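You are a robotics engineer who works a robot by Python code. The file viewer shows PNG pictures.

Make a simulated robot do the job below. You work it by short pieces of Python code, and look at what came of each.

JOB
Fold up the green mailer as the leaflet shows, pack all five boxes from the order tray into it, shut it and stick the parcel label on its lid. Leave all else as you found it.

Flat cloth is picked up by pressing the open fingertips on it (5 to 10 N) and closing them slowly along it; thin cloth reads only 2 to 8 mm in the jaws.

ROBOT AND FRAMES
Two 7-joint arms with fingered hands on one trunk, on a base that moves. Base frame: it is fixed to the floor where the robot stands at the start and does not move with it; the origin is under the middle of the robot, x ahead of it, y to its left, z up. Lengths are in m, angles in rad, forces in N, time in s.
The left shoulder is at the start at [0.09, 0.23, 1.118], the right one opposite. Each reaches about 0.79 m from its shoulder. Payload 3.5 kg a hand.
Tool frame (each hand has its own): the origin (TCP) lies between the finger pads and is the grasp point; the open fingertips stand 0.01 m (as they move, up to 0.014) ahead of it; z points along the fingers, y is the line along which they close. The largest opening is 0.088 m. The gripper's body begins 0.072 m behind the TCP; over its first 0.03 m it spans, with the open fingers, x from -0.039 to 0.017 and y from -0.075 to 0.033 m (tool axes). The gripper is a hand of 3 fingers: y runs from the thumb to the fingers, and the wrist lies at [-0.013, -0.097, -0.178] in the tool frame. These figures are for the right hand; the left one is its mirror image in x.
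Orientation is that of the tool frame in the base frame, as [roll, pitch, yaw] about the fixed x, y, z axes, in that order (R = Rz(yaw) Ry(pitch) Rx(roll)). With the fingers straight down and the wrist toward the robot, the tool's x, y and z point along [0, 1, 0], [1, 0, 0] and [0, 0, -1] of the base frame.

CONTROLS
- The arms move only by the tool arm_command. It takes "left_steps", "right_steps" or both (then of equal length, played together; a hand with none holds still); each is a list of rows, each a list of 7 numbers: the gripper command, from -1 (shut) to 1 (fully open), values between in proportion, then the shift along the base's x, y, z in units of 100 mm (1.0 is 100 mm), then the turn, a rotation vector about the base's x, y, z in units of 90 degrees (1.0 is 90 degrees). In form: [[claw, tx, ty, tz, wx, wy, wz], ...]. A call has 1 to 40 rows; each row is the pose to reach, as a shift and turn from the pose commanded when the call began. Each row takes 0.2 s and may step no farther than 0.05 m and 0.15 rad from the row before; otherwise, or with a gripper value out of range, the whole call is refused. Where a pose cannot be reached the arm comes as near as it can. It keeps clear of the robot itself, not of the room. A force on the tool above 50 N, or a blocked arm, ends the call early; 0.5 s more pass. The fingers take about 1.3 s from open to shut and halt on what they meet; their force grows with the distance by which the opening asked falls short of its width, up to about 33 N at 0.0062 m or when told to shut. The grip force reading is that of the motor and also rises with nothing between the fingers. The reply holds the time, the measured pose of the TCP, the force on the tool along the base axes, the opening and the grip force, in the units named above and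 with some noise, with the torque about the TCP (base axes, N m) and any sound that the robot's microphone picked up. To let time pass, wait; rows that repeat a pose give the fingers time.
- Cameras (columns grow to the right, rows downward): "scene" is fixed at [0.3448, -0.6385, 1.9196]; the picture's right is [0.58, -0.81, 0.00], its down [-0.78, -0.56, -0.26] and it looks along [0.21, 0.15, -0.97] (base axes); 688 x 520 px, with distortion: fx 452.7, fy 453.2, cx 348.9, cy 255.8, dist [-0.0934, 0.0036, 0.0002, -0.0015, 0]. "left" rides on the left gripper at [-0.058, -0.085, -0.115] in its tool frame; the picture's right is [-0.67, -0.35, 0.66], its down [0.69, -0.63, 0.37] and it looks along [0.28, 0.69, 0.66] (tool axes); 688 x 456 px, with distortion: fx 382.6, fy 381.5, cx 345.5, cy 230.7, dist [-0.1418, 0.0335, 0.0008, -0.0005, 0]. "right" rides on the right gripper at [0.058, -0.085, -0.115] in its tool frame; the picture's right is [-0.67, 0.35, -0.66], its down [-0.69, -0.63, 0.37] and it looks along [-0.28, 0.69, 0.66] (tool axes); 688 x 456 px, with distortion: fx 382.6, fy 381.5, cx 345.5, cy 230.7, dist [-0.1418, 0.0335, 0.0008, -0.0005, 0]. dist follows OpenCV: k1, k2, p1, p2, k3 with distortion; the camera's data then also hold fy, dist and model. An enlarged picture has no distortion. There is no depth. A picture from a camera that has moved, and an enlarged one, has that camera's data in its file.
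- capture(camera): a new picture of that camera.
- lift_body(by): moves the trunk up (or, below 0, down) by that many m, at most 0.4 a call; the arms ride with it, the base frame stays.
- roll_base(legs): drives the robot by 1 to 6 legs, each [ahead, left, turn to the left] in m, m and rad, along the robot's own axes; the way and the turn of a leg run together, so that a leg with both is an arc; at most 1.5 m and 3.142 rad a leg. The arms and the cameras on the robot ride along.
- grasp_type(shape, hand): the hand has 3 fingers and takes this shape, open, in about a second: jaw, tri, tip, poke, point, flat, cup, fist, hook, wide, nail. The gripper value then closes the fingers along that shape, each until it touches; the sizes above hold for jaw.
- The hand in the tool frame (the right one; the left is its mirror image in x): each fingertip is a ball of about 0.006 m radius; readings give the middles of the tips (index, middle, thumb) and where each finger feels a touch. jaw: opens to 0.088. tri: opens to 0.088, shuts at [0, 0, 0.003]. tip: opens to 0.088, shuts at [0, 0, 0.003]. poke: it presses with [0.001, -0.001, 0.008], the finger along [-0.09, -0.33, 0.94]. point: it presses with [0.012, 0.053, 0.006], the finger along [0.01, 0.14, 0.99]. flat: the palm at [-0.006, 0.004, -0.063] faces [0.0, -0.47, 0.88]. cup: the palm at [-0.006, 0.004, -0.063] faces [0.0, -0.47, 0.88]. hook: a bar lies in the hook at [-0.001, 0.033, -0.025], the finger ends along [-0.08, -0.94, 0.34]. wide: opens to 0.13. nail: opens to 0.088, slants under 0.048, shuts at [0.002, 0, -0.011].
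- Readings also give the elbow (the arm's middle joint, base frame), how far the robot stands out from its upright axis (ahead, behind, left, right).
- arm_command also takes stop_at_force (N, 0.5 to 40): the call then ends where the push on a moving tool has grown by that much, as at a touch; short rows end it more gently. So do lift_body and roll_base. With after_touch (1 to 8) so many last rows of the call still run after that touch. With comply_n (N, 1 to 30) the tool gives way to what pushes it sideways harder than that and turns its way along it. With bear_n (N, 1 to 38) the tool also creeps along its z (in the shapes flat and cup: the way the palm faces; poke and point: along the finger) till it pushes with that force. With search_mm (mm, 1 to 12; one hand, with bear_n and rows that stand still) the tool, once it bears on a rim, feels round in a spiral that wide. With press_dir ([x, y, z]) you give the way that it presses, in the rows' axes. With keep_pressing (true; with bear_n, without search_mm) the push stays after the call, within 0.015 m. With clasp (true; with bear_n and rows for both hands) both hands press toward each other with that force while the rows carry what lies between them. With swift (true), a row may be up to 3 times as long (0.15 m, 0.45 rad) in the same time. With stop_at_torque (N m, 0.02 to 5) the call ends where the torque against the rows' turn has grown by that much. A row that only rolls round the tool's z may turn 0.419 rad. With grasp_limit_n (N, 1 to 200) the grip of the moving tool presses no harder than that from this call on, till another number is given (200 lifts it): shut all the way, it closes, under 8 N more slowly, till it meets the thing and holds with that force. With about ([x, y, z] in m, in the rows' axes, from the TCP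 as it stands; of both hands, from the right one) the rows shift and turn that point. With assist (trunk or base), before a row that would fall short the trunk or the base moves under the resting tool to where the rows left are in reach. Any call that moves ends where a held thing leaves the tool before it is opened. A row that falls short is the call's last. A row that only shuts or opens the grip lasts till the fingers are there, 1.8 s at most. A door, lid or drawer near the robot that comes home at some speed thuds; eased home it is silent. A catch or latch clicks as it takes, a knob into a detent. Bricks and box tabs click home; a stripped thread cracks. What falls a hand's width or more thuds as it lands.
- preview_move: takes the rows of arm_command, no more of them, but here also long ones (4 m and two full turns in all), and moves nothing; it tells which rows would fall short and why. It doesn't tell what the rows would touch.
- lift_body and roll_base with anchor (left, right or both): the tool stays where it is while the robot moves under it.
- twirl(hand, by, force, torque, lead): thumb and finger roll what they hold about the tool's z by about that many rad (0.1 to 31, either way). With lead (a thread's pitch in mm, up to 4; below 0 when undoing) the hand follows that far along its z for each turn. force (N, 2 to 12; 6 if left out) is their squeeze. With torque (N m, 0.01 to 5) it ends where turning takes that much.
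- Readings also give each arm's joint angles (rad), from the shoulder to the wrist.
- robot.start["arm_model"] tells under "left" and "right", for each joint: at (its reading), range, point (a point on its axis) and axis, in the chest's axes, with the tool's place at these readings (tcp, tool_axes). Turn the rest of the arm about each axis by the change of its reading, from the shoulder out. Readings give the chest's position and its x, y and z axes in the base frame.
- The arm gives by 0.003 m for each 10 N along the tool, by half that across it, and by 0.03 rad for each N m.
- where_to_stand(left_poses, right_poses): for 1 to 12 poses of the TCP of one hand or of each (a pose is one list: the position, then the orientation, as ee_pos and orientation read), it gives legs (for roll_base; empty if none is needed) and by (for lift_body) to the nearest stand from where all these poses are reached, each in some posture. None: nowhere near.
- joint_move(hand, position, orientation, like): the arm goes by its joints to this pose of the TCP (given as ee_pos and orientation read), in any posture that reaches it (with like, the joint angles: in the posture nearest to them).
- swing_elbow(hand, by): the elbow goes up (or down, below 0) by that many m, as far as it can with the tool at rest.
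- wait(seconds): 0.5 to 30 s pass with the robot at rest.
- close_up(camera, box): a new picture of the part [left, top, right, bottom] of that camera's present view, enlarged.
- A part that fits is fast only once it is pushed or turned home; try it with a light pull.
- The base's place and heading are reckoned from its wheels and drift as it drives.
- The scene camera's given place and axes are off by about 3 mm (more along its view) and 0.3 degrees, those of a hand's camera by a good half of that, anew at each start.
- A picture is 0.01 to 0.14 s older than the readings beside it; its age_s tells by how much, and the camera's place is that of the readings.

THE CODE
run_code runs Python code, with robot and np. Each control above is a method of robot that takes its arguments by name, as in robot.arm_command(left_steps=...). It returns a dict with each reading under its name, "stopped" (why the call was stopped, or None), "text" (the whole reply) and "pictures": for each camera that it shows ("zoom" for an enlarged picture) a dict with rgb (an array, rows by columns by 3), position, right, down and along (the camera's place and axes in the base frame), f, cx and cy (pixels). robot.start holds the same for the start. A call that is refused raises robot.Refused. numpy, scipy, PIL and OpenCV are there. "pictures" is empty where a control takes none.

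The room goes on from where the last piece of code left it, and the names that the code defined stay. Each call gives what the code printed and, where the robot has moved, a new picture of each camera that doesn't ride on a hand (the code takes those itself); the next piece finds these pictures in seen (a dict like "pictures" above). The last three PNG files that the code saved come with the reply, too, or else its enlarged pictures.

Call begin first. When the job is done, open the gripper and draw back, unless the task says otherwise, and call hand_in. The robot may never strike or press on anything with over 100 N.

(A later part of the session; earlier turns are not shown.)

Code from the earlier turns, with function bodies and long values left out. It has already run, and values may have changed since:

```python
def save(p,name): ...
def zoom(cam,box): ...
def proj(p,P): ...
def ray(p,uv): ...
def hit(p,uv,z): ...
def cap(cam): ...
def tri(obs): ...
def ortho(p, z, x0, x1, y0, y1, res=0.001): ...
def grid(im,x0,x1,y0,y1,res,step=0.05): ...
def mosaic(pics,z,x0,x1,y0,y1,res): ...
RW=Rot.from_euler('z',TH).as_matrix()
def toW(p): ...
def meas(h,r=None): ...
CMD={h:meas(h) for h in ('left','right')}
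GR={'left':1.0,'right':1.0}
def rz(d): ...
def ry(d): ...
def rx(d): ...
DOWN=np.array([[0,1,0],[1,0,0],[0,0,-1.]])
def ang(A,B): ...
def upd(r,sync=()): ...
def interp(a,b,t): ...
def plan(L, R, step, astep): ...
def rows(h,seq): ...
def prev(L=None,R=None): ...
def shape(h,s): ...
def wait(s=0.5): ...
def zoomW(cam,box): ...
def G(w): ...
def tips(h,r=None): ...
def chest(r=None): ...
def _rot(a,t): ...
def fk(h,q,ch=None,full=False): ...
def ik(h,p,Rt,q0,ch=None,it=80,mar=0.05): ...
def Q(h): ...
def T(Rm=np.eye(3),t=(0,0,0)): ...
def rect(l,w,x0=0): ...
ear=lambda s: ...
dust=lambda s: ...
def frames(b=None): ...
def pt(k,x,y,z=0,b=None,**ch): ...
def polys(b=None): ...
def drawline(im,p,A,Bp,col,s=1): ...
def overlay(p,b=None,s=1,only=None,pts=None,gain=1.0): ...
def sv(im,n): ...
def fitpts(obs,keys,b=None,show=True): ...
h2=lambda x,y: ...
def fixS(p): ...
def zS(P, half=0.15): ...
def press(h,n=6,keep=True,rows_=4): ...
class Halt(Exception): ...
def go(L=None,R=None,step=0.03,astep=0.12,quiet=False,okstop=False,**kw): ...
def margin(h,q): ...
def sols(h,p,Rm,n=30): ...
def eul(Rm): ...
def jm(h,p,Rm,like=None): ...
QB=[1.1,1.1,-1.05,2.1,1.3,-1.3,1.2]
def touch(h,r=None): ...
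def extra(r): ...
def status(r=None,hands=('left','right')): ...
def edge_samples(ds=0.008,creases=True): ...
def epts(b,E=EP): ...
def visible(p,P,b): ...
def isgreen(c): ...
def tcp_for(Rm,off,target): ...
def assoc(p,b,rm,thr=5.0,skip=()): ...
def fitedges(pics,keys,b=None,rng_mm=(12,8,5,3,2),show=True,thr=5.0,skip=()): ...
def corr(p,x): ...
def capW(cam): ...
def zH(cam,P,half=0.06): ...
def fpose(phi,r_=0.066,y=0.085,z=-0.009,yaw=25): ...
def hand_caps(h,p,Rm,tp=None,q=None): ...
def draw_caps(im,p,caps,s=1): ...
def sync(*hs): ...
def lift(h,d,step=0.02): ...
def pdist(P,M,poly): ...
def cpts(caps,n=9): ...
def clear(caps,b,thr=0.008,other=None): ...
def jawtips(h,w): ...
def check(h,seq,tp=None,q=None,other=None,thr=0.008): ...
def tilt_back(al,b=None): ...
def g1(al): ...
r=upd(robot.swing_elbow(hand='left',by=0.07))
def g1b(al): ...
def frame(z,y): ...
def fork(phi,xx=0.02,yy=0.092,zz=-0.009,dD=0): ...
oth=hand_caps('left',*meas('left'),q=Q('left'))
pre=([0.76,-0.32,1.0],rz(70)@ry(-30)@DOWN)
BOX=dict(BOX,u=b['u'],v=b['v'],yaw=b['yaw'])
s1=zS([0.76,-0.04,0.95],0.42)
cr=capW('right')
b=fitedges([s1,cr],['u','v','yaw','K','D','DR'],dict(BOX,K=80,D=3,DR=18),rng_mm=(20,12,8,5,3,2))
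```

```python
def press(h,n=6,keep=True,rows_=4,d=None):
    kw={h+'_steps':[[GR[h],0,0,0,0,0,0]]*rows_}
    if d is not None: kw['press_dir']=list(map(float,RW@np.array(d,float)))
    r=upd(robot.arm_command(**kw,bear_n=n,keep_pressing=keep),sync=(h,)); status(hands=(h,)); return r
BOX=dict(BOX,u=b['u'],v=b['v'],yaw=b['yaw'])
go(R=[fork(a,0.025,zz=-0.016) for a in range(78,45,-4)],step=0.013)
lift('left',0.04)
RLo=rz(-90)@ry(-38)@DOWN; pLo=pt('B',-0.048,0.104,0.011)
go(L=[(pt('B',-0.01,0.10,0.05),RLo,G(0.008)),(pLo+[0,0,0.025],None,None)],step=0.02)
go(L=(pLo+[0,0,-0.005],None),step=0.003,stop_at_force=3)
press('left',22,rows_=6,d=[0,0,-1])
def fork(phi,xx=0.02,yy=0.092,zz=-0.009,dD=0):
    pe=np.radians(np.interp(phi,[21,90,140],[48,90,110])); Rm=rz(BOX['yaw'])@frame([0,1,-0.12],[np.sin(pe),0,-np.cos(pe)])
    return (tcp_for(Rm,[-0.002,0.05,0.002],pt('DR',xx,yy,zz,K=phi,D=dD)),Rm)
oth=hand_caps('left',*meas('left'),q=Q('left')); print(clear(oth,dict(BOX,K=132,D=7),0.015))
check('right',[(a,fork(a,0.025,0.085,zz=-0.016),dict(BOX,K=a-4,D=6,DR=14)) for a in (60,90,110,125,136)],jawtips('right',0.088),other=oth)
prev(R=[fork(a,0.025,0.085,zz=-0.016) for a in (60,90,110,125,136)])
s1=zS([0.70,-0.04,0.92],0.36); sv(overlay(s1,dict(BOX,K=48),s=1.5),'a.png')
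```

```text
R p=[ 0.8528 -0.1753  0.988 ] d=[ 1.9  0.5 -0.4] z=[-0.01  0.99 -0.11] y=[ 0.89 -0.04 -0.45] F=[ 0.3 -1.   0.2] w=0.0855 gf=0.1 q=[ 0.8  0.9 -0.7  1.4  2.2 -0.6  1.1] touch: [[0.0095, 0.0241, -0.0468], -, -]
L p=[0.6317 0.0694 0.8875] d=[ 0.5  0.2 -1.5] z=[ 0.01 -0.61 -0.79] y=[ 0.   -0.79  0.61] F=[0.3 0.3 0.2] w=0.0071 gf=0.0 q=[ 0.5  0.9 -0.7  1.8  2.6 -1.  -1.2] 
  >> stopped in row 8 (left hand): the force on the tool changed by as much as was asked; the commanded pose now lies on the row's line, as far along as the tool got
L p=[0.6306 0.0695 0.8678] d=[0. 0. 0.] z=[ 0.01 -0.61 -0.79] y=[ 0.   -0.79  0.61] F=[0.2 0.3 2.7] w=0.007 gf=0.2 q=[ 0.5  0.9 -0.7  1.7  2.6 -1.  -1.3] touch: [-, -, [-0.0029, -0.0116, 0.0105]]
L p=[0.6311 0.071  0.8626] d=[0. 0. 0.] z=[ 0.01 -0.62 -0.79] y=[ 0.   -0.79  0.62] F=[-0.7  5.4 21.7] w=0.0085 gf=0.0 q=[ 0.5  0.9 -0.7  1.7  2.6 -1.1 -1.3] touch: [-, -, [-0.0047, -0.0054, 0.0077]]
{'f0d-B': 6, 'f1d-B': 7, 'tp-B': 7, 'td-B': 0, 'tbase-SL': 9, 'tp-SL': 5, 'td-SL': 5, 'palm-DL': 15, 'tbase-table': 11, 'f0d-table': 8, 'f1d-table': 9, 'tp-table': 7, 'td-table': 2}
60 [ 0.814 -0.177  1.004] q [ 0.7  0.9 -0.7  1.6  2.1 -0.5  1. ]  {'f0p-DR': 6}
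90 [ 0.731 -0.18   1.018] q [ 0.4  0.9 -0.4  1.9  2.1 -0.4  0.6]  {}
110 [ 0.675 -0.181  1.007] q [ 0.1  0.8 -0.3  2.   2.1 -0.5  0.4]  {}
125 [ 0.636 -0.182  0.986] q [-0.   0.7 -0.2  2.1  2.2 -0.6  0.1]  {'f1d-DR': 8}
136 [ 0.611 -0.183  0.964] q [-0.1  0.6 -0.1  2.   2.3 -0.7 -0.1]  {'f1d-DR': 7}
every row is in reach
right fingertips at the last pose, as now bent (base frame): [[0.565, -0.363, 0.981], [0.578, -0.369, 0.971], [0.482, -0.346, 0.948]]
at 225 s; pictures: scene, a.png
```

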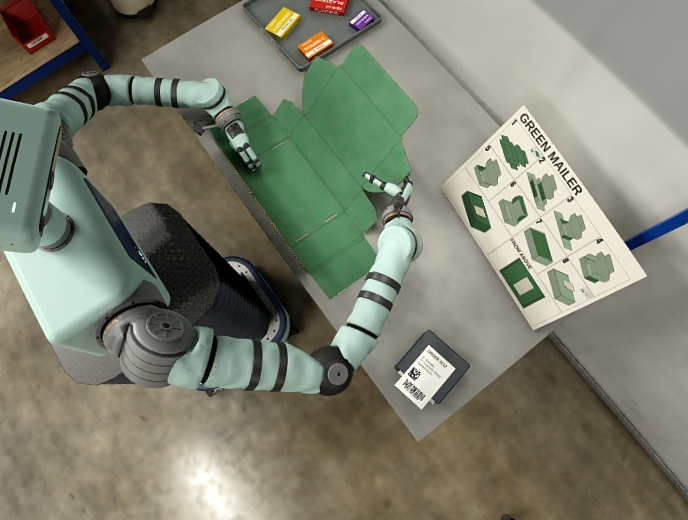

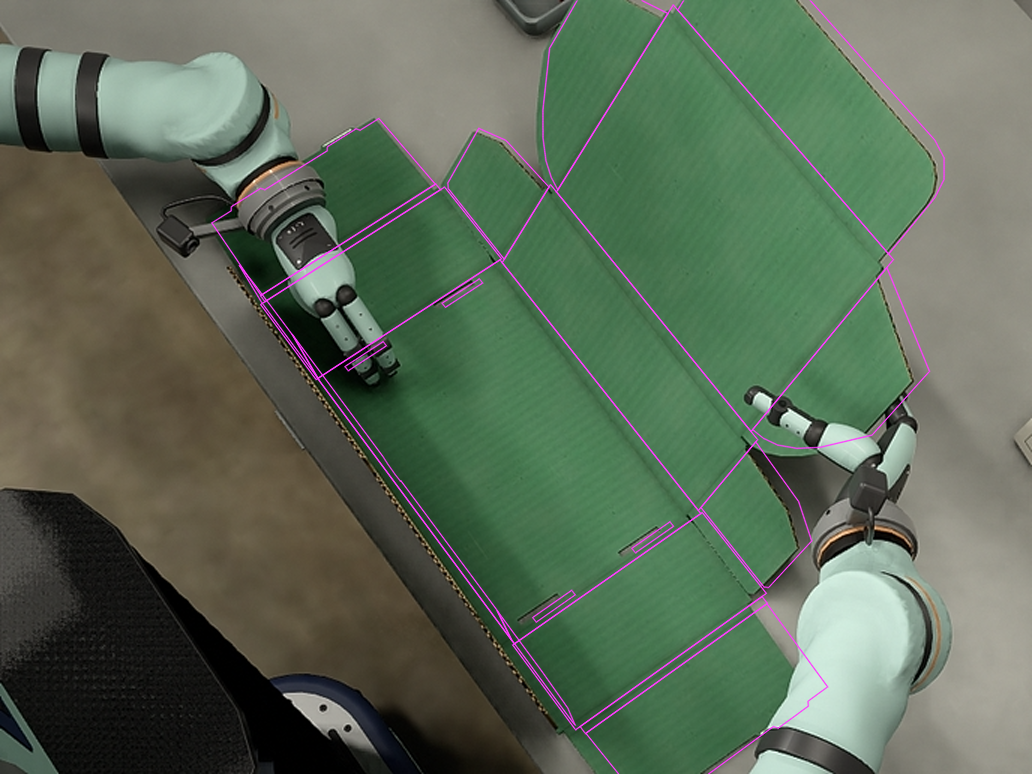

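```python
s1=zS([0.76,-0.04,0.95],0.42)
b=fitedges([s1,capW('right')],['u','v','yaw','K','D','DR','F'],dict(BOX,u=0.673,yaw=-1,K=49,D=1,DR=3),rng_mm=(12,8,5,3,2))
BOX=dict(BOX,u=b['u'],v=b['v'],yaw=b['yaw'])
fk2=lambda a:fork(a,0.022,0.085,zz=-0.014)
go(R=[fk2(a) for a in range(50,111,4)],step=0.014); status(hands=('left',))
go(R=[fk2(a) for a in range(114,131,4)],step=0.014); wait(0.5); status()
s1=zS([0.70,-0.04,0.95],0.36); cr=capW('right'); cl=capW('left')
b=fitedges([s1,cr,cl],['u','v','yaw','K','D','DR'],dict(BOX,K=124,D=7,DR=14),rng_mm=(15,10,6,4,2)); sv(overlay(s1,b,s=1.5),'a.png'); sv(overlay(cr,b),'b.png'); sv(overlay(cl,b),'c.png')
```

```text
{'u': 0.6731, 'v': -0.0302, 'yaw': -0.5, 'K': 47.3, 'D': 0.8, 'DR': 6.0, 'F': 87.0} n 437 med mm 0.55
R p=[ 0.6638 -0.1704  1.0055] d=[ 0.6  3.3 -0.7] z=[ 0.    0.99 -0.11] y=[0.99 0.01 0.13] F=[ 1.  -0.9  0.4] w=0.0854 gf=0.0 q=[ 0.1  0.8 -0.3  2.1  2.  -0.4  0.4] touch: [[0.0074, 0.0242, -0.0499], -, -]
L p=[0.6309 0.0696 0.867 ] d=[-0.2 -1.4  4.4] z=[ 0.01 -0.62 -0.79] y=[ 0.   -0.79  0.62] F=[-0.7  0.8 23.4] w=0.0054 gf=0.0 q=[ 0.5  0.9 -0.7  1.7  2.6 -1.1 -1.3] touch: [-, -, [-0.0037, -0.01, 0.011]]
R p=[ 0.6129 -0.172   0.9743] d=[-0.   2.1 -1. ] z=[ 0.01  0.99 -0.12] y=[0.96 0.02 0.28] F=[ 1.2 -0.8  0.3] w=0.0853 gf=0.1 q=[-0.1  0.6 -0.2  2.1  2.2 -0.6  0. ] touch: [[0.0032, 0.037, 0.0053], -, -]
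L p=[0.6317 0.0689 0.8665] d=[ 0.7 -2.1  3.9] z=[ 0.01 -0.62 -0.79] y=[ 0.   -0.79  0.62] F=[-1.   2.2 24.8] w=0.0076 gf=0.0 q=[ 0.5  0.9 -0.7  1.7  2.6 -1.1 -1.3] touch: [-, -, [-0.0034, -0.01, 0.0097]]
R p=[ 0.6126 -0.1719  0.9741] d=[-0.4  2.2 -1.2] z=[ 0.01  0.99 -0.12] y=[0.96 0.03 0.27] F=[ 1.1 -0.6  0. ] w=0.0851 gf=0.0 q=[-0.1  0.6 -0.2  2.1  2.2 -0.6  0. ] touch: [[0.0029, 0.0364, 0.005], -, -]
{'u': 0.6721, 'v': -0.03, 'yaw': -0.6, 'K': 124.5, 'D': 7.2, 'DR': 7.4} n 381 med mm 0.55
at 231 s; pictures: scene, a.png, b.png, c.png
```

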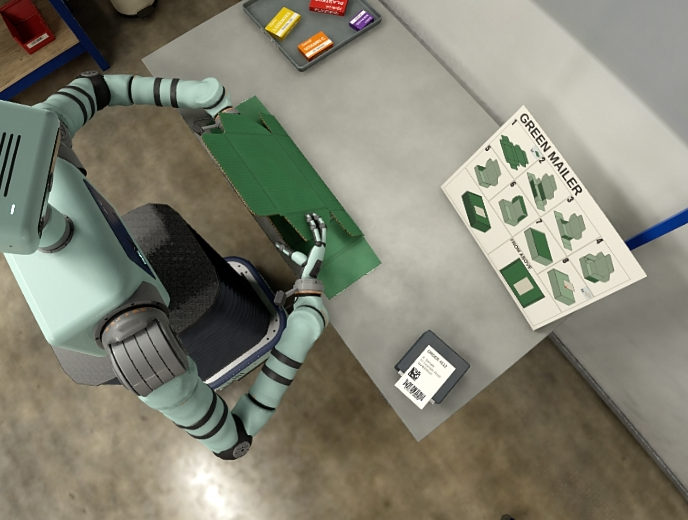

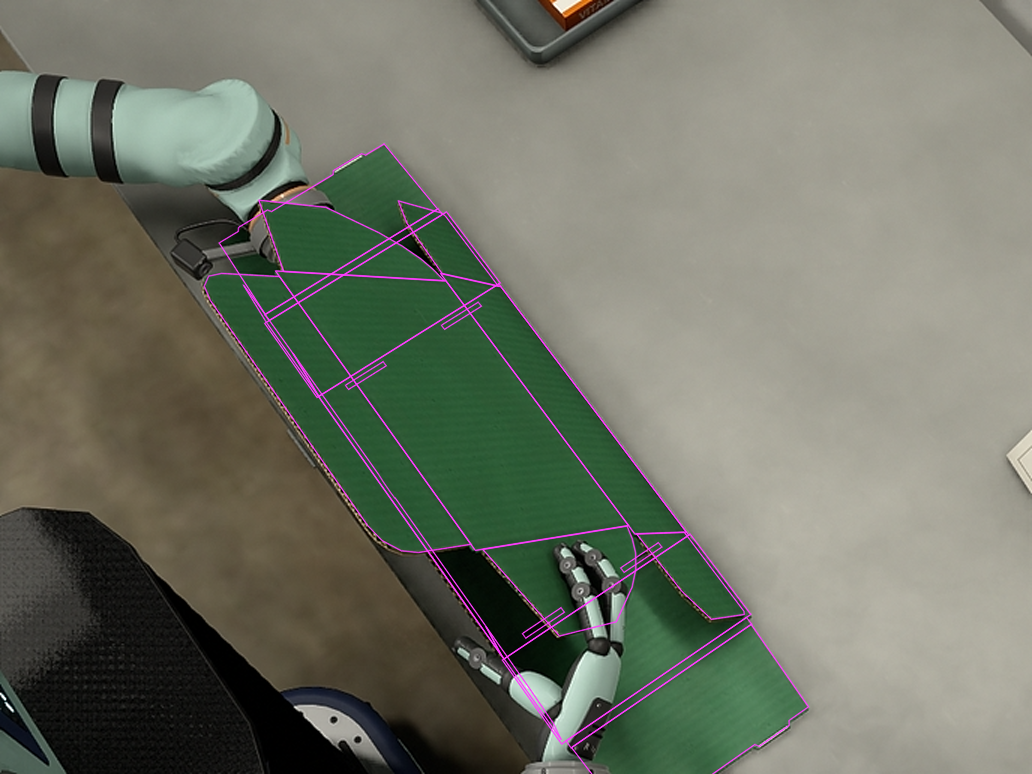

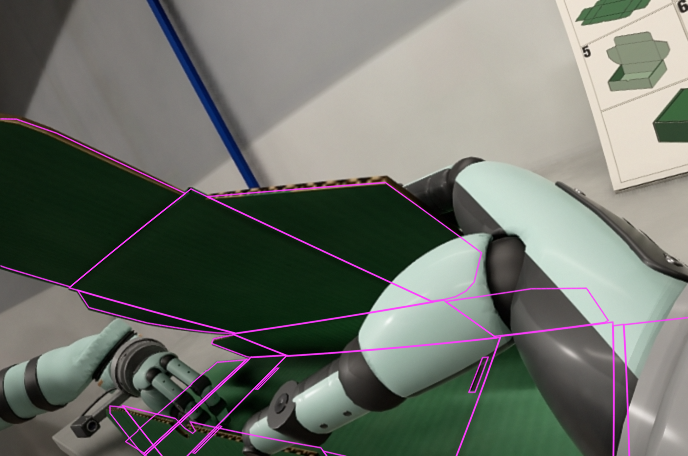

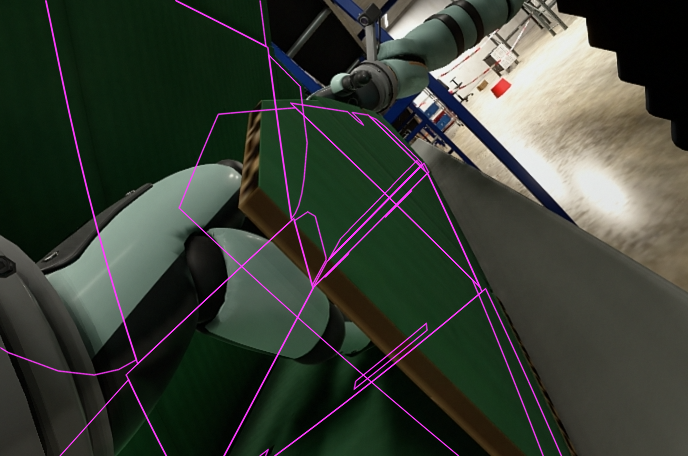

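```python
go(R=[fk2(a) for a in (133,135.5)],step=0.006); wait(0.5); status()
s1=zS([0.70,-0.04,0.95],0.36)
b=fitedges([s1,capW('right')],['u','v','yaw','K','D','DR'],dict(b,K=129),rng_mm=(8,6,4,2))
go(R=[fk2(a) for a in range(132,75,-4)],step=0.014); wait(1.5); status()
s1=zS([0.70,-0.04,0.95],0.36); cr=capW('right'); cl=capW('left')
b=fitedges([s1,cr],['u','v','yaw','K','D','DR','F'],dict(b,K=87,D=2,DR=3),rng_mm=(15,10,6,4,2)); sv(overlay(s1,b,s=1.5),'a.png'); sv(overlay(cr,b),'b.png')
```

```text
R p=[ 0.6028 -0.1743  0.9634] d=[ 1.8 -0.  -0.5] z=[ 0.    0.99 -0.12] y=[0.95 0.03 0.31] F=[ 1.4 -0.4  1.1] w=0.0846 gf=0.1 q=[-0.2  0.6 -0.2  2.1  2.2 -0.7 -0. ] touch: [[0.0028, 0.036, 0.0055], -, -]
L p=[0.631  0.0691 0.8658] d=[-0.1 -1.9  3.2] z=[ 0.01 -0.62 -0.79] y=[ 0.   -0.79  0.62] F=[-0.1 -1.5 20.3] w=0.0129 gf=0.1 q=[ 0.5  0.9 -0.7  1.7  2.6 -1.1 -1.3] touch: [-, -, [-0.0031, -0.0099, 0.0087]]
R p=[ 0.6029 -0.1746  0.9635] d=[ 1.9 -0.3 -0.4] z=[ 0.    0.99 -0.12] y=[0.95 0.03 0.31] F=[ 1.2 -0.5  0.1] w=0.0853 gf=0.1 q=[-0.2  0.6 -0.2  2.1  2.2 -0.7 -0. ] touch: [[0.002, 0.0357, 0.0048], -, -]
{'u': 0.6721, 'v': -0.0302, 'yaw': -0.6, 'K': 129.8, 'D': 7.2, 'DR': 5.9} n 371 med mm 0.42
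R p=[ 0.7604 -0.17    1.017 ] d=[ 0.9  2.8 -0.2] z=[ 0.    0.99 -0.12] y=[ 0.99 -0.02 -0.14] F=[ 0.2 -0.5  0.6] w=0.0875 gf=0.2 q=[ 0.6  1.  -0.6  1.8  2.  -0.3  0.9] 
L p=[0.6311 0.0675 0.865 ] d=[-0.  -3.6  2.4] z=[ 0.01 -0.62 -0.79] y=[ 0.   -0.79  0.62] F=[-0.9 -0.8 22. ] w=0.0133 gf=0.1 q=[ 0.5  0.9 -0.7  1.7  2.6 -1.1 -1.3] touch: [-, -, [-0.0036, -0.0101, 0.008]]
R p=[ 0.7603 -0.1718  1.0174] d=[0.9 1.  0.2] z=[-0.    0.99 -0.12] y=[ 0.99 -0.02 -0.15] F=[-0.2  0.2  1.1] w=0.0875 gf=0.1 q=[ 0.6  1.  -0.6  1.8  2.  -0.3  0.9] 
{'u': 0.6726, 'v': -0.0303, 'yaw': -0.7, 'K': 92.1, 'D': 2.2, 'DR': 1.6, 'F': 87.0} n 373 med mm 0.58
at 238 s; pictures: scene, a.png, b.png
```

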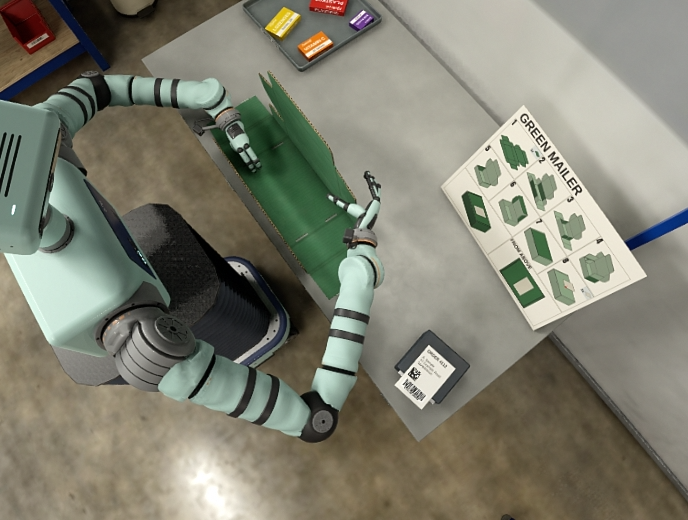

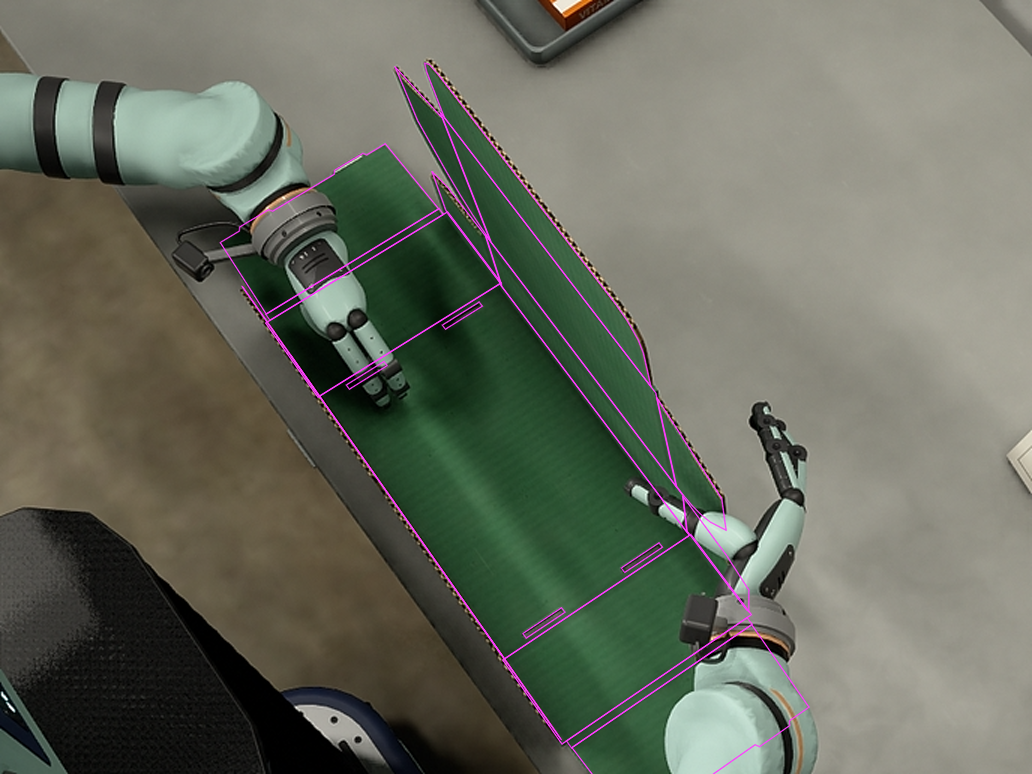

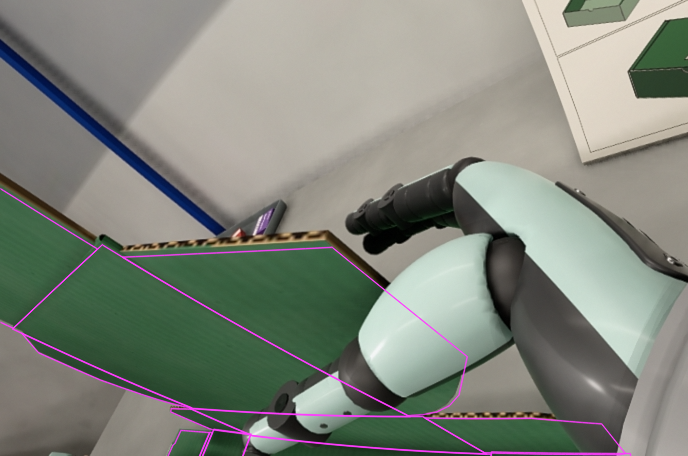

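```python
BOX=b
def thumbpush(phi):
    Rm=rz(BOX['yaw'])@frame([0,1,-0.12],[np.sin(np.radians(80)),0,-np.cos(np.radians(80))])
    return (tcp_for(Rm,[0,-0.05,0.002],pt('DR',0.018,0.085,0.009,K=phi,D=0,DR=0)),Rm)
print(thumbpush(100)[0],CMD['right'][0])
def measK():
    s1=zS([0.70,-0.04,0.95],0.36); return fitedges([s1],['u','v','yaw','K','D','DR','F'],BOX,rng_mm=(12,8,5,3,2))
go(R=[thumbpush(a) for a in range(100,66,-4)],step=0.012); wait(0.5); status(hands=('right',))
s1=zS([0.70,-0.04,0.95],0.36); fitedges([s1],['K','D','DR'],dict(BOX,K=70,D=-2,DR=-5),rng_mm=(15,8,5,3,2))
go(R=[thumbpush(a) for a in range(72,105,4)],step=0.012); wait(1)
b=measK()
```

```text
[ 0.7666 -0.1714  1.0035] [ 0.7594 -0.1728  1.0172]
R p=[ 0.8581 -0.1704  0.9998] d=[1.6 2.1 0.7] z=[ 0.01  0.99 -0.11] y=[ 0.99 -0.03 -0.17] F=[-0.1 -1.1 -0.2] w=0.0829 gf=0.0 q=[ 0.7  0.7 -0.5  1.4  2.2 -0.6  0.7] touch: [-, -, [0.0053, -0.0225, -0.0531]]
R p=[ 0.8579 -0.1706  0.9998] d=[1.4 1.9 0.7] z=[ 0.01  0.99 -0.11] y=[ 0.99 -0.03 -0.17] F=[-0.1  0.6  0. ] w=0.0829 gf=0.1 q=[ 0.7  0.7 -0.5  1.4  2.2 -0.6  0.7] touch: [-, -, [0.0056, -0.0219, -0.0523]]
{'K': 66.7, 'D': -3.7, 'DR': -2.6} n 302 med mm 0.38
R p=[ 0.7561 -0.1701  0.9999] d=[ 0.4  1.2 -0.7] z=[ 0.01  0.99 -0.11] y=[ 0.99 -0.03 -0.17] F=[ 0.2 -0.3 -0.4] w=0.0879 gf=0.1 q=[ 0.5  1.  -0.6  1.8  1.9 -0.3  0.9] 
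{'u': 0.6725, 'v': -0.0307, 'yaw': -0.7, 'K': 85.2, 'D': 9.2, 'DR': 14.7, 'F': 87.0} n 234 med mm 0.45
at 244 s; pictures: scene, 330_zoom.png, 333_zoom.png
```

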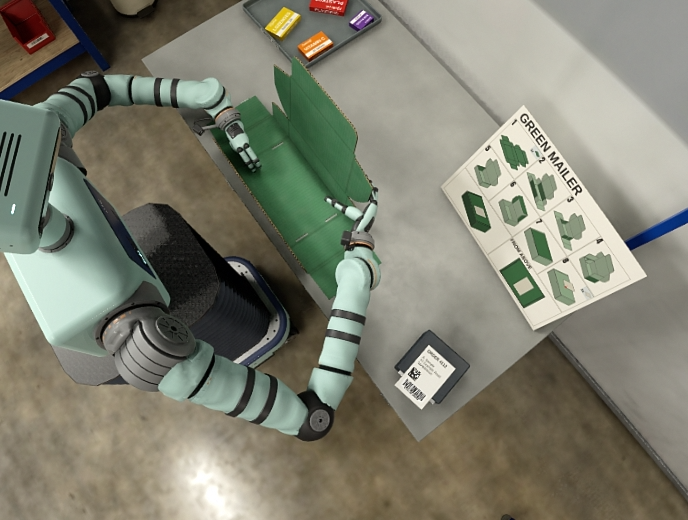

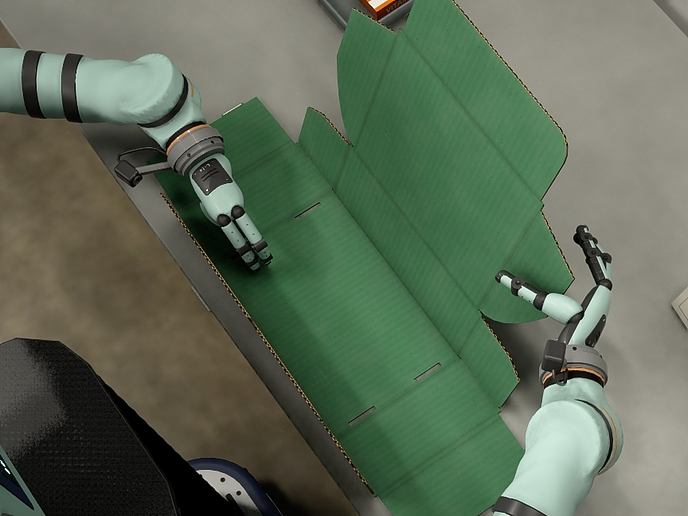

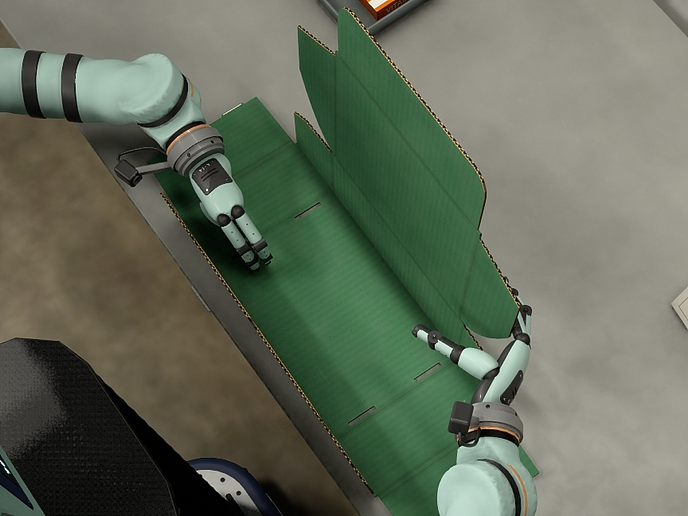

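```python
def score(pics,b,skip=()):
    n=0
    for p in pics:
        _,I,Tg,n_,px=assoc(p,b,2.5,5.0,skip)
        if len(I): n+=np.exp(-(((proj(p,epts(b)[I])-Tg)*n_).sum(1)/px/1.3)**2).sum()
    return n
def scan(pics,b,key,vals):
    sc=[score(pics,dict(b,**{key:v})) for v in vals]; return dict(b,**{key:float(vals[int(np.argmax(sc))])})
p=CMD['right'][0]
go(R=[(p+[0.018,0,0],None),(p+[0.018,-0.09,0.01],None)],step=0.02); wait(0.5)
s1=zS([0.70,-0.04,0.95],0.36); cr=capW('right')
b=scan([s1,cr],dict(BOX,D=0,DR=1),'K',np.arange(72,94,1.0)); print(b['K'])
b=fitedges([s1,cr],['u','v','yaw','K','D','DR','F'],b,rng_mm=(5,3,2)); sv(overlay(s1,b,s=1.5),'a.png'); sv(overlay(cr,b),'b.png')
```

```text
R p=[ 0.7755 -0.2622  1.0122] d=[ 1.9 -0.9  1.6] z=[ 0.01  0.99 -0.11] y=[ 0.99 -0.03 -0.17] F=[ 0.2 -0.4  0.1] w=0.0879 gf=0.0 q=[ 0.4  1.  -0.3  1.7  2.3 -0.7  0.7] 
82.0
{'u': 0.6726, 'v': -0.0309, 'yaw': -0.7, 'K': 84.5, 'D': -3.2, 'DR': -1.7, 'F': 87.0} n 409 med mm 0.56
at 246 s; pictures: scene, a.png, b.png
```

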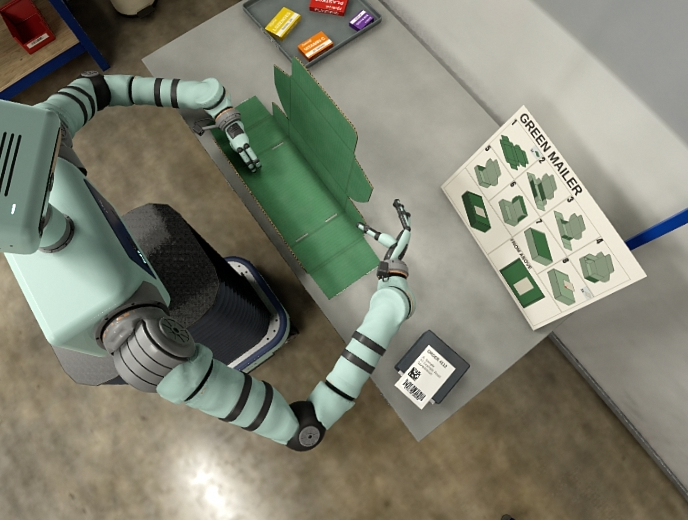

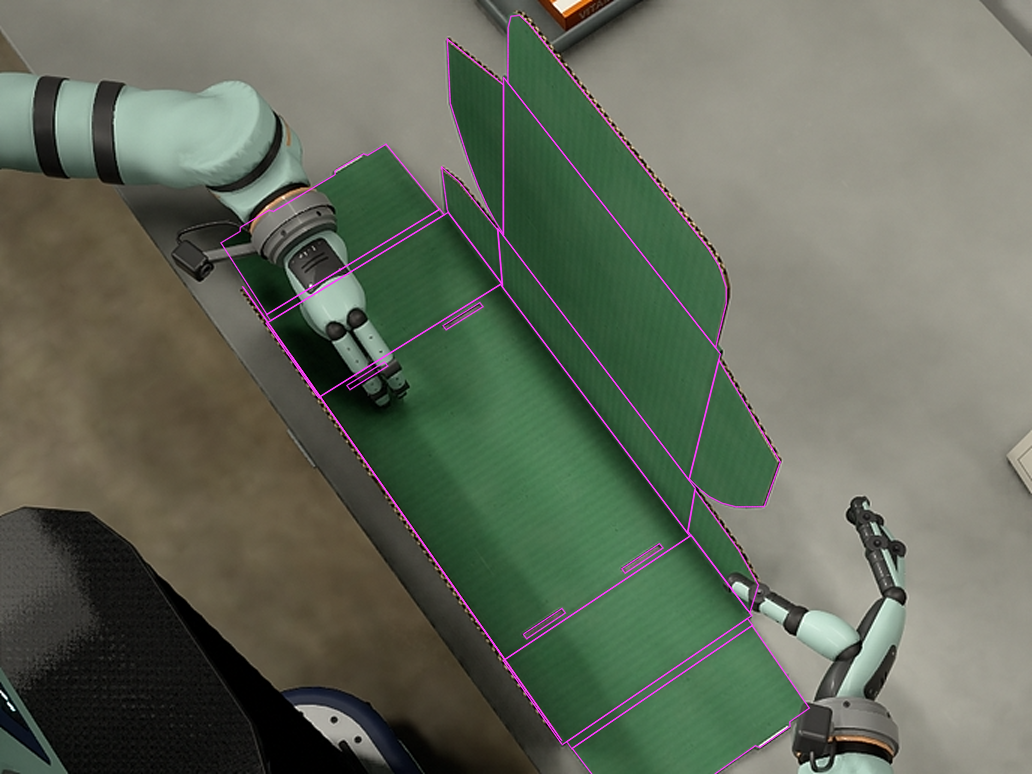

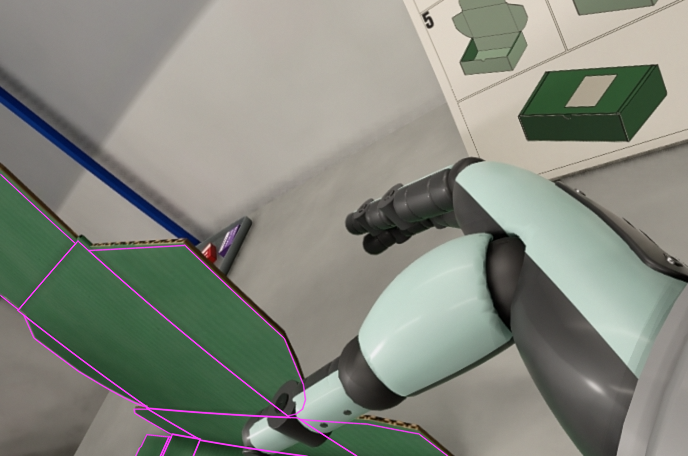

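```python
BOX=b
go(R=[fork(78,0.11,0.085,zz=-0.014),fk2(78)],step=0.02,quiet=True)
go(R=[fk2(a) for a in range(82,107,4)],step=0.012,quiet=True); wait(0.5)
go(R=[fk2(a) for a in range(102,77,-4)]+[fork(78,0.11,0.085,zz=-0.014)],step=0.014); wait(0.5)
s1=zS([0.70,-0.04,0.95],0.36); cr=capW('right')
b=scan([s1,cr],dict(BOX,D=0,DR=1),'K',np.arange(76,98,1.0)); print(b['K'])
b=fitedges([s1,cr],['u','v','yaw','K','D','DR','F'],b,rng_mm=(5,3,2)); sv(overlay(s1,b,s=1.5),'a.png'); sv(overlay(cr,b),'b.png')
```

```text
R p=[ 0.7571 -0.2609  1.0175] d=[2.3 0.6 0.3] z=[ 0.    0.99 -0.12] y=[ 0.99 -0.02 -0.13] F=[ 0.7 -0.4 -0.2] w=0.0854 gf=0.1 q=[ 0.3  1.  -0.3  1.7  2.3 -0.7  0.6] 
91.0
{'u': 0.6726, 'v': -0.031, 'yaw': -0.8, 'K': 91.1, 'D': 0.6, 'DR': 1.4, 'F': 87.0} n 407 med mm 0.61
at 254 s; pictures: scene, a.png, b.png
```

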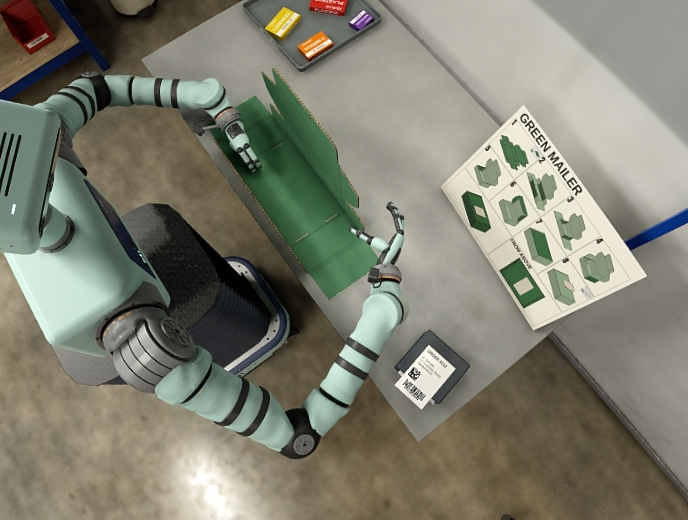

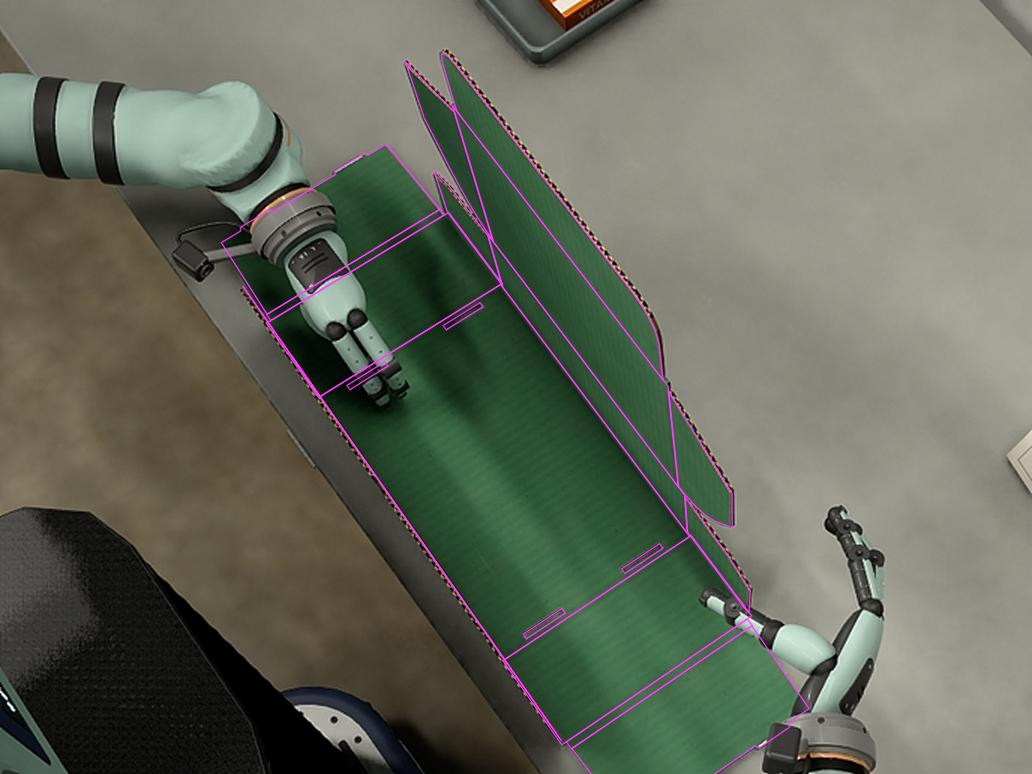

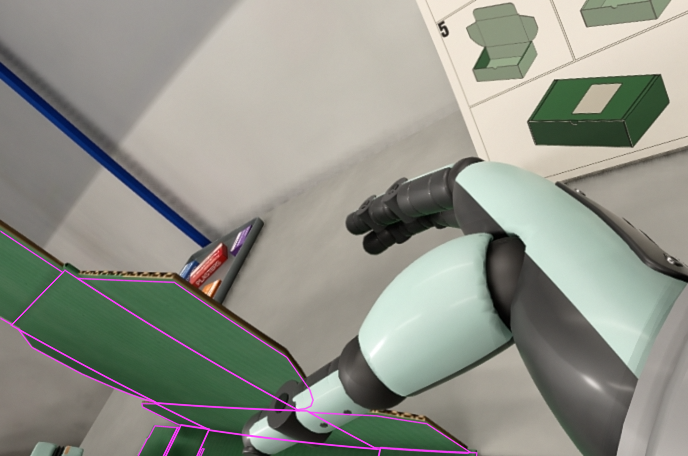

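```python
BOX=b
def Rside(h,tilt,yaw=90):
    return rz(BOX['yaw']+(yaw if h=='right' else -yaw))@ry(-tilt)@DOWN
HL=(pt('B',0.018,0.045,0.012),Rside('left',8,88))
ql=check('left',[('hold',HL,dict(BOX,F=137)),('hold',HL,dict(BOX,K=93))],jawtips('left',0.025),thr=0.015)
oth=hand_caps('left',*HL,jawtips('left',0.025),ql)
def fpush(phi):
    # thumb tip of the open-ish jaw on the outside of the front wall
    t=np.interp(phi,[80,140],[8,-12]); Rm=rz(BOX['yaw'])@ry(-t)@rz(30)@DOWN
    return (tcp_for(Rm,[0,-0.031,0.002],pt('F',0.066,0.085,-0.009,F=phi)),Rm)
q=check('right',[(a,fpush(a),dict(BOX,F=a)) for a in (87,110,125,138)],jawtips('right',0.05),q=np.array(QB),other=oth)
def earpose(h,k,th,r_=0.056,hh=0.024,tilt=35,yaw=90):
    s=1 if k in('FL','KR') else -1
    Rm=Rside(h,tilt,yaw); off=np.interp(th,[0,45,90,135],[0.017,0.016,0.011,0.015])
    return (pt(k,r_,s*hh,-off,**{k:th}),Rm)
check('right',[(a,earpose('right','KR',a),dict(BOX,KR=a)) for a in (0,30,60,90,115,135)],jawtips('right',0.004),q=q,other=oth)
check('right',[(a,earpose('right','FR',a),dict(BOX,KR=90,FR=a)) for a in (0,30,60,90,115,135)],jawtips('right',0.004),q=q,other=oth)
```

```text
hold [0.691 0.014 0.865] q [ 1.   0.8 -1.2  1.6  2.  -0.9 -0.6]  {'f0d-B': 5, 'f1d-B': 5, 'td-B': 0, 'wrist-D': 10, 'wrist-DL': 8, 'fore-DL': 6, 'f0d-table': 7, 'f1d-table': 7, 'td-table': 2}
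hold [0.691 0.014 0.865] q [ 1.   0.8 -1.2  1.6  2.  -0.9 -0.6]  {'f0d-B': 5, 'f1d-B': 5, 'td-B': 0, 'wrist-D': 6, 'wrist-DL': 3, 'fore-DL': 0, 'f0d-table': 7, 'f1d-table': 7, 'td-table': 2}
87 [ 0.602 -0.1    0.923] q [ 1.   0.8 -1.2  2.4  0.9 -1.7  1.8]  {'td-F': 0}
110 [ 0.629 -0.1    0.919] q [ 1.1  0.9 -1.2  2.3  1.1 -1.6  1.6]  {'td-F': 0}
125 [ 0.645 -0.1    0.911] q [ 1.1  0.8 -1.2  2.1  1.2 -1.5  1.5]  {'td-F': 0}
138 [ 0.658 -0.1    0.901] q [ 1.1  0.8 -1.2  2.   1.3 -1.4  1.4]  {'td-F': 0}
0 [ 0.77  -0.215  0.877] q [ 0.8  0.7 -0.7  1.   2.8 -1.5 -1.3]  {'f0p-KR': 2, 'f0d-KR': 3, 'tp-KR': 8, 'td-KR': 8}
30 [ 0.739 -0.215  0.877] q [ 0.7  0.8 -0.7  1.2  2.8 -1.4 -1.3]  {'f0p-KR': -4, 'f0d-KR': -3}
60 [ 0.712 -0.199  0.876] q [ 0.7  0.9 -0.7  1.4  2.7 -1.3 -1.2]  {'f0p-KR': -8, 'f0d-KR': -7, 'f1p-KR': 1, 'f1d-KR': 2}
90 [ 0.698 -0.169  0.876] q [ 0.6  0.8 -0.7  1.5  2.6 -1.2 -1.2]  {'f0p-KR': -8, 'f0d-KR': -8, 'f1p-KR': -8, 'f1d-KR': -8, 'td-KR': 8}
115 [ 0.698 -0.146  0.876] q [ 0.7  0.8 -0.7  1.5  2.6 -1.1 -1.2]  {'f0p-KR': -4, 'f0d-KR': -3, 'f1p-KR': -8, 'f1d-KR': -8}
135 [ 0.704 -0.129  0.876] q [ 0.7  0.8 -0.8  1.4  2.5 -1.1 -1.2]  {'f0p-KR': 2, 'f0d-KR': 3, 'f1p-KR': -8, 'f1d-KR': -8}
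0 [ 0.568 -0.212  0.876] q [ 1.4  1.3 -2.2  1.9  0.4  0.9  0.1]  {'f1p-FR': -6, 'f1d-FR': -4}
30 [ 0.599 -0.213  0.878] q [ 1.4  1.2 -2.2  1.8  0.3  0.9  0.2]  {'f0p-FR': 5, 'f0d-FR': 6, 'f1p-FR': -8, 'f1d-FR': -8}
60 [ 0.627 -0.198  0.879] q [ 1.5  1.1 -2.2  1.8  0.4  0.9  0.2]  {'f0p-FR': -3, 'f0d-FR': -2, 'f1p-FR': -6, 'f1d-FR': -8}
90 [ 0.642 -0.168  0.88 ] q [ 1.5  1.1 -2.2  1.7  0.4  0.9  0.2]  {'f0p-FR': -8, 'f0d-FR': -8, 'f1p-FR': -7, 'f1d-FR': -8, 'td-FR': 8}
115 [ 0.642 -0.146  0.88 ] q [ 1.5  1.  -2.1  1.7  0.5  0.8  0.2]  {'f0p-FR': -8, 'f0d-FR': -7, 'f1p-FR': -1, 'f1d-FR': 0}
135 [ 0.637 -0.128  0.88 ] q [ 1.5  1.  -2.1  1.8  0.5  0.8  0.2]  {'f0p-FR': -6, 'f0d-FR': -5, 'f1p-FR': 7, 'f1d-FR': 7}
at 254 s; pictures: none, as the robot has not moved
```

```python
lift('left',[0,0.01,0.03])
HL=(pt('B',0.008,0.05,0.012),Rside('left',8,86))
go(L=[(pt('B',0.0,0.09,0.05),Rside('left',25),G(0.025)),(HL[0]+[0,0,0.02],HL[1],None),HL],step=0.02)
press('left',18,rows_=5,d=[0,0,-1])
oth=hand_caps('left',*meas('left'),q=Q('left')); print(clear(oth,dict(BOX,F=137),0.015))
go(R=[([0.66,-0.30,1.03],Rside('right',45,70),G(0.05)),([0.62,-0.2,1.0],fpush(87)[1],None),(fpush(85)[0]+[0,0,0.04],fpush(85)[1],None)],step=0.035)
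go(R=fpush(84),step=0.015)
go(R=[fpush(a) for a in range(90,133,6)]+[fpush(136)],step=0.009); wait(0.5); status()
cr=capW('right'); s1=zS([0.68,-0.04,0.92],0.3)
b=scan([s1,cr],BOX,'F',np.arange(120,145,1.0)); b=fitedges([s1,cr],['u','v','yaw','F'],b,rng_mm=(4,3,2)); sv(overlay(cr,b),'a.png'); sv(overlay(s1,b),'b.png')
```

```text
L p=[0.6832 0.0184 0.8659] d=[ 1.9 -0.5  0.9] z=[ 0.   -0.14 -0.99] y=[ 0.05 -0.99  0.14] F=[1.2 0.1 3.2] w=0.0238 gf=0.0 q=[ 1.   0.9 -1.1  1.7  1.9 -0.9 -0.5] touch: [-, -, [-0.0037, -0.0207, 0.0097]]
L p=[0.683  0.02   0.8657] d=[0. 0. 0.] z=[ 0.01 -0.13 -0.99] y=[ 0.05 -0.99  0.13] F=[-0.1  2.1 17.1] w=0.0258 gf=0.1 q=[ 1.   0.9 -1.1  1.7  1.9 -0.9 -0.5] touch: [-, -, [-0.0036, -0.0212, 0.0094]]
{'f0d-B': 5, 'f1d-B': 5, 'td-B': 2, 'f0d-table': 7, 'f1d-table': 7, 'td-table': 4}
R p=[ 0.602  -0.0966  0.9621] d=[ 2.2  3.  -0.8] z=[ 0.1  -0.   -0.99] y=[0.87 0.49 0.09] F=[-0.  -0.3  0.6] w=0.0501 gf=0.0 q=[ 0.4  0.2 -0.6  2.4  1.1 -2.4  1.3] 
R p=[ 0.6002 -0.0976  0.9218] d=[ 1.6  1.9 -1. ] z=[ 0.11 -0.01 -0.99] y=[0.87 0.49 0.09] F=[0.8 0.2 0. ] w=0.0501 gf=0.0 q=[ 0.4  0.3 -0.7  2.4  0.8 -2.1  1.1] 
R p=[ 0.6572 -0.0976  0.9021] d=[ 1.2  2.7 -0.2] z=[-0.2   0.   -0.98] y=[ 0.86  0.49 -0.17] F=[-4.2 -0.1  1.9] w=0.0498 gf=0.0 q=[ 0.5  0.3 -0.5  2.   1.2 -2.2  1.1] touch: [-, -, [-0.0011, -0.0287, 0.0044]]
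L p=[0.6814 0.0186 0.8651] d=[-1.6 -1.3 -0.6] z=[ 0.01 -0.13 -0.99] y=[ 0.05 -0.99  0.14] F=[-0.7 -1.4 17.5] w=0.026 gf=0.1 q=[ 1.   0.9 -1.1  1.7  1.9 -0.9 -0.5] touch: [-, -, [-0.0026, -0.0209, 0.0107]]
R p=[ 0.6572 -0.0975  0.902 ] d=[ 1.2  2.8 -0.3] z=[-0.19  0.   -0.98] y=[ 0.86  0.49 -0.17] F=[-4.   0.2  1.3] w=0.0493 gf=0.1 q=[ 0.5  0.3 -0.5  2.   1.2 -2.2  1.1] touch: [-, -, [-0.0025, -0.0276, 0.0042]]
{'u': 0.6716, 'v': -0.0308, 'yaw': -0.6, 'F': 131.0} n 296 med mm 0.56
at 270 s; pictures: scene, a.png, b.png
```

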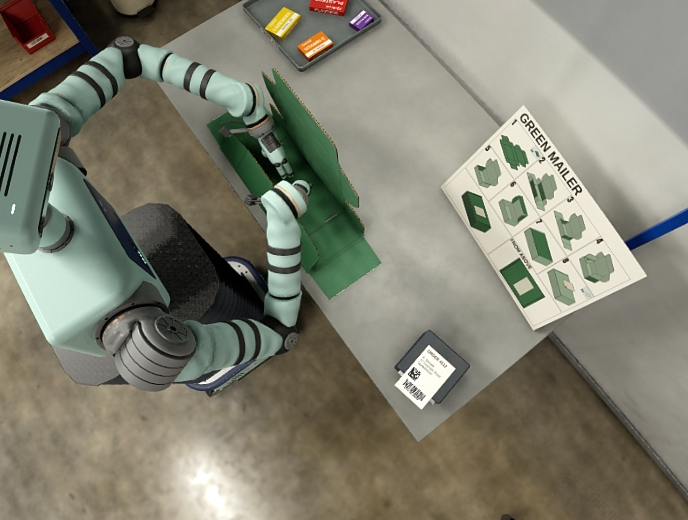

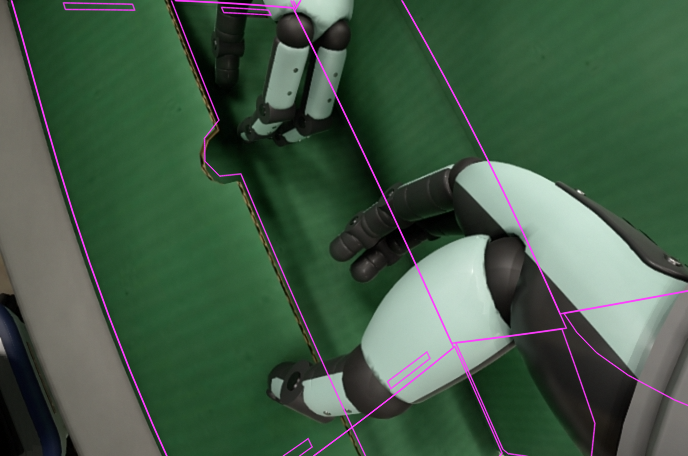

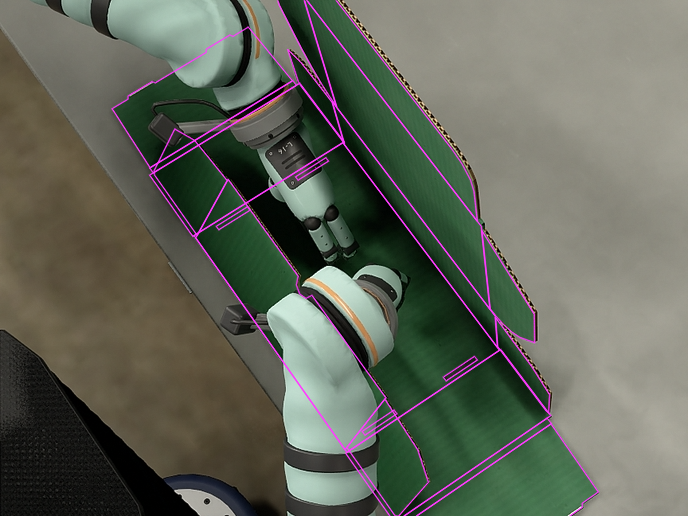

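```python
go(R=fpush(140),step=0.004); wait(0.5)
go(R=[fpush(a) for a in range(134,79,-6)],step=0.01); wait(0.5)
cr=capW('right'); s1=zS([0.68,-0.04,0.92],0.3)
b=scan([s1,cr],b,'F',np.arange(80,100,1.0)); b=fitedges([s1,cr],['u','v','yaw','F','K'],b,rng_mm=(4,3,2)); sv(overlay(cr,b),'a.png')
BOX=b
p=CMD['right'][0]; go(R=[(p+[0,0,0.05],None),([0.62,-0.27,1.02],Rside('right',25,70))])
r=upd(robot.swing_elbow(hand='right',by=0.12)); sync('right'); print(RW.T@np.array(r['right_elbow']))
shape('right','poke'); wait(0.5); status()
sv(draw_caps(overlay(zS(meas('right')[0]+[0,-0.04,0.02],0.13)),zS(meas('right')[0]+[0,-0.04,0.02],0.13),hand_caps('right',*meas('right'))),'b.png'); sv(overlay(capW('right'),pts=tips('right')),'c.png')
```

```text
R p=[ 0.6598 -0.0996  0.8997] d=[0.3 0.7 1. ] z=[-0.22  0.   -0.98] y=[ 0.85  0.49 -0.19] F=[-4.2  0.3  2.5] w=0.0497 gf=0.0 q=[ 0.6  0.3 -0.4  2.   1.3 -2.2  1.1] touch: [-, -, [-0.0028, -0.0289, 0.005]]
R p=[ 0.5946 -0.0979  0.9216] d=[ 0.6  1.5 -0.6] z=[ 0.13 -0.   -0.99] y=[0.87 0.49 0.11] F=[-0.3  0.1 -0.2] w=0.0492 gf=0.1 q=[ 0.4  0.3 -0.7  2.4  0.8 -2.1  1.1] 
{'u': 0.6714, 'v': -0.0306, 'yaw': -0.6, 'F': 99.8, 'K': 90.8} n 333 med mm 0.41
  >> right hand out of reach, approached as far as the arm can: row 3 (row 3: the arm would meet the robot's body; short by 0.008 m and 0.035 rad)
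L p=[0.6817 0.0189 0.865 ] d=[-1.2 -1.1 -0.7] z=[ 0.01 -0.14 -0.99] y=[ 0.05 -0.99  0.14] F=[-0.6 -0.6 18.9] w=0.0261 gf=0.1 q=[ 1.   0.9 -1.1  1.7  1.9 -0.9 -0.5] touch: [-, -, [-0.0031, -0.021, 0.0092]]
R p=[ 0.5978 -0.1139  0.9764] d=[0. 0. 0.] z=[ 0.14  0.04 -0.99] y=[0.83 0.54 0.14] F=[ 0.3  0.2 -0.1] w=0.0493 gf=0.0 q=[ 0.3 -0.1 -0.3  2.5  1.  -2.4  0.8] 
Traceback (most recent call last):
  File "code56", line 7, in <module>
    p=CMD['right'][0]; go(R=[(p+[0,0,0.05],None),([0.62,-0.27,1.02],Rside('right',25,70))])
                       ~~^^^^^^^^^^^^^^^^^^^^^^^^^^^^^^^^^^^^^^^^^^^^^^^^^^^^^^^^^^^^^^^^^^
  File "code16", line 17, in go
    status(); raise Halt(str(r['stopped']))
              ^^^^^^^^^^^^^^^^^^^^^^^^^^^^^
Halt: None
at 276 s; pictures: scene, a.png
```

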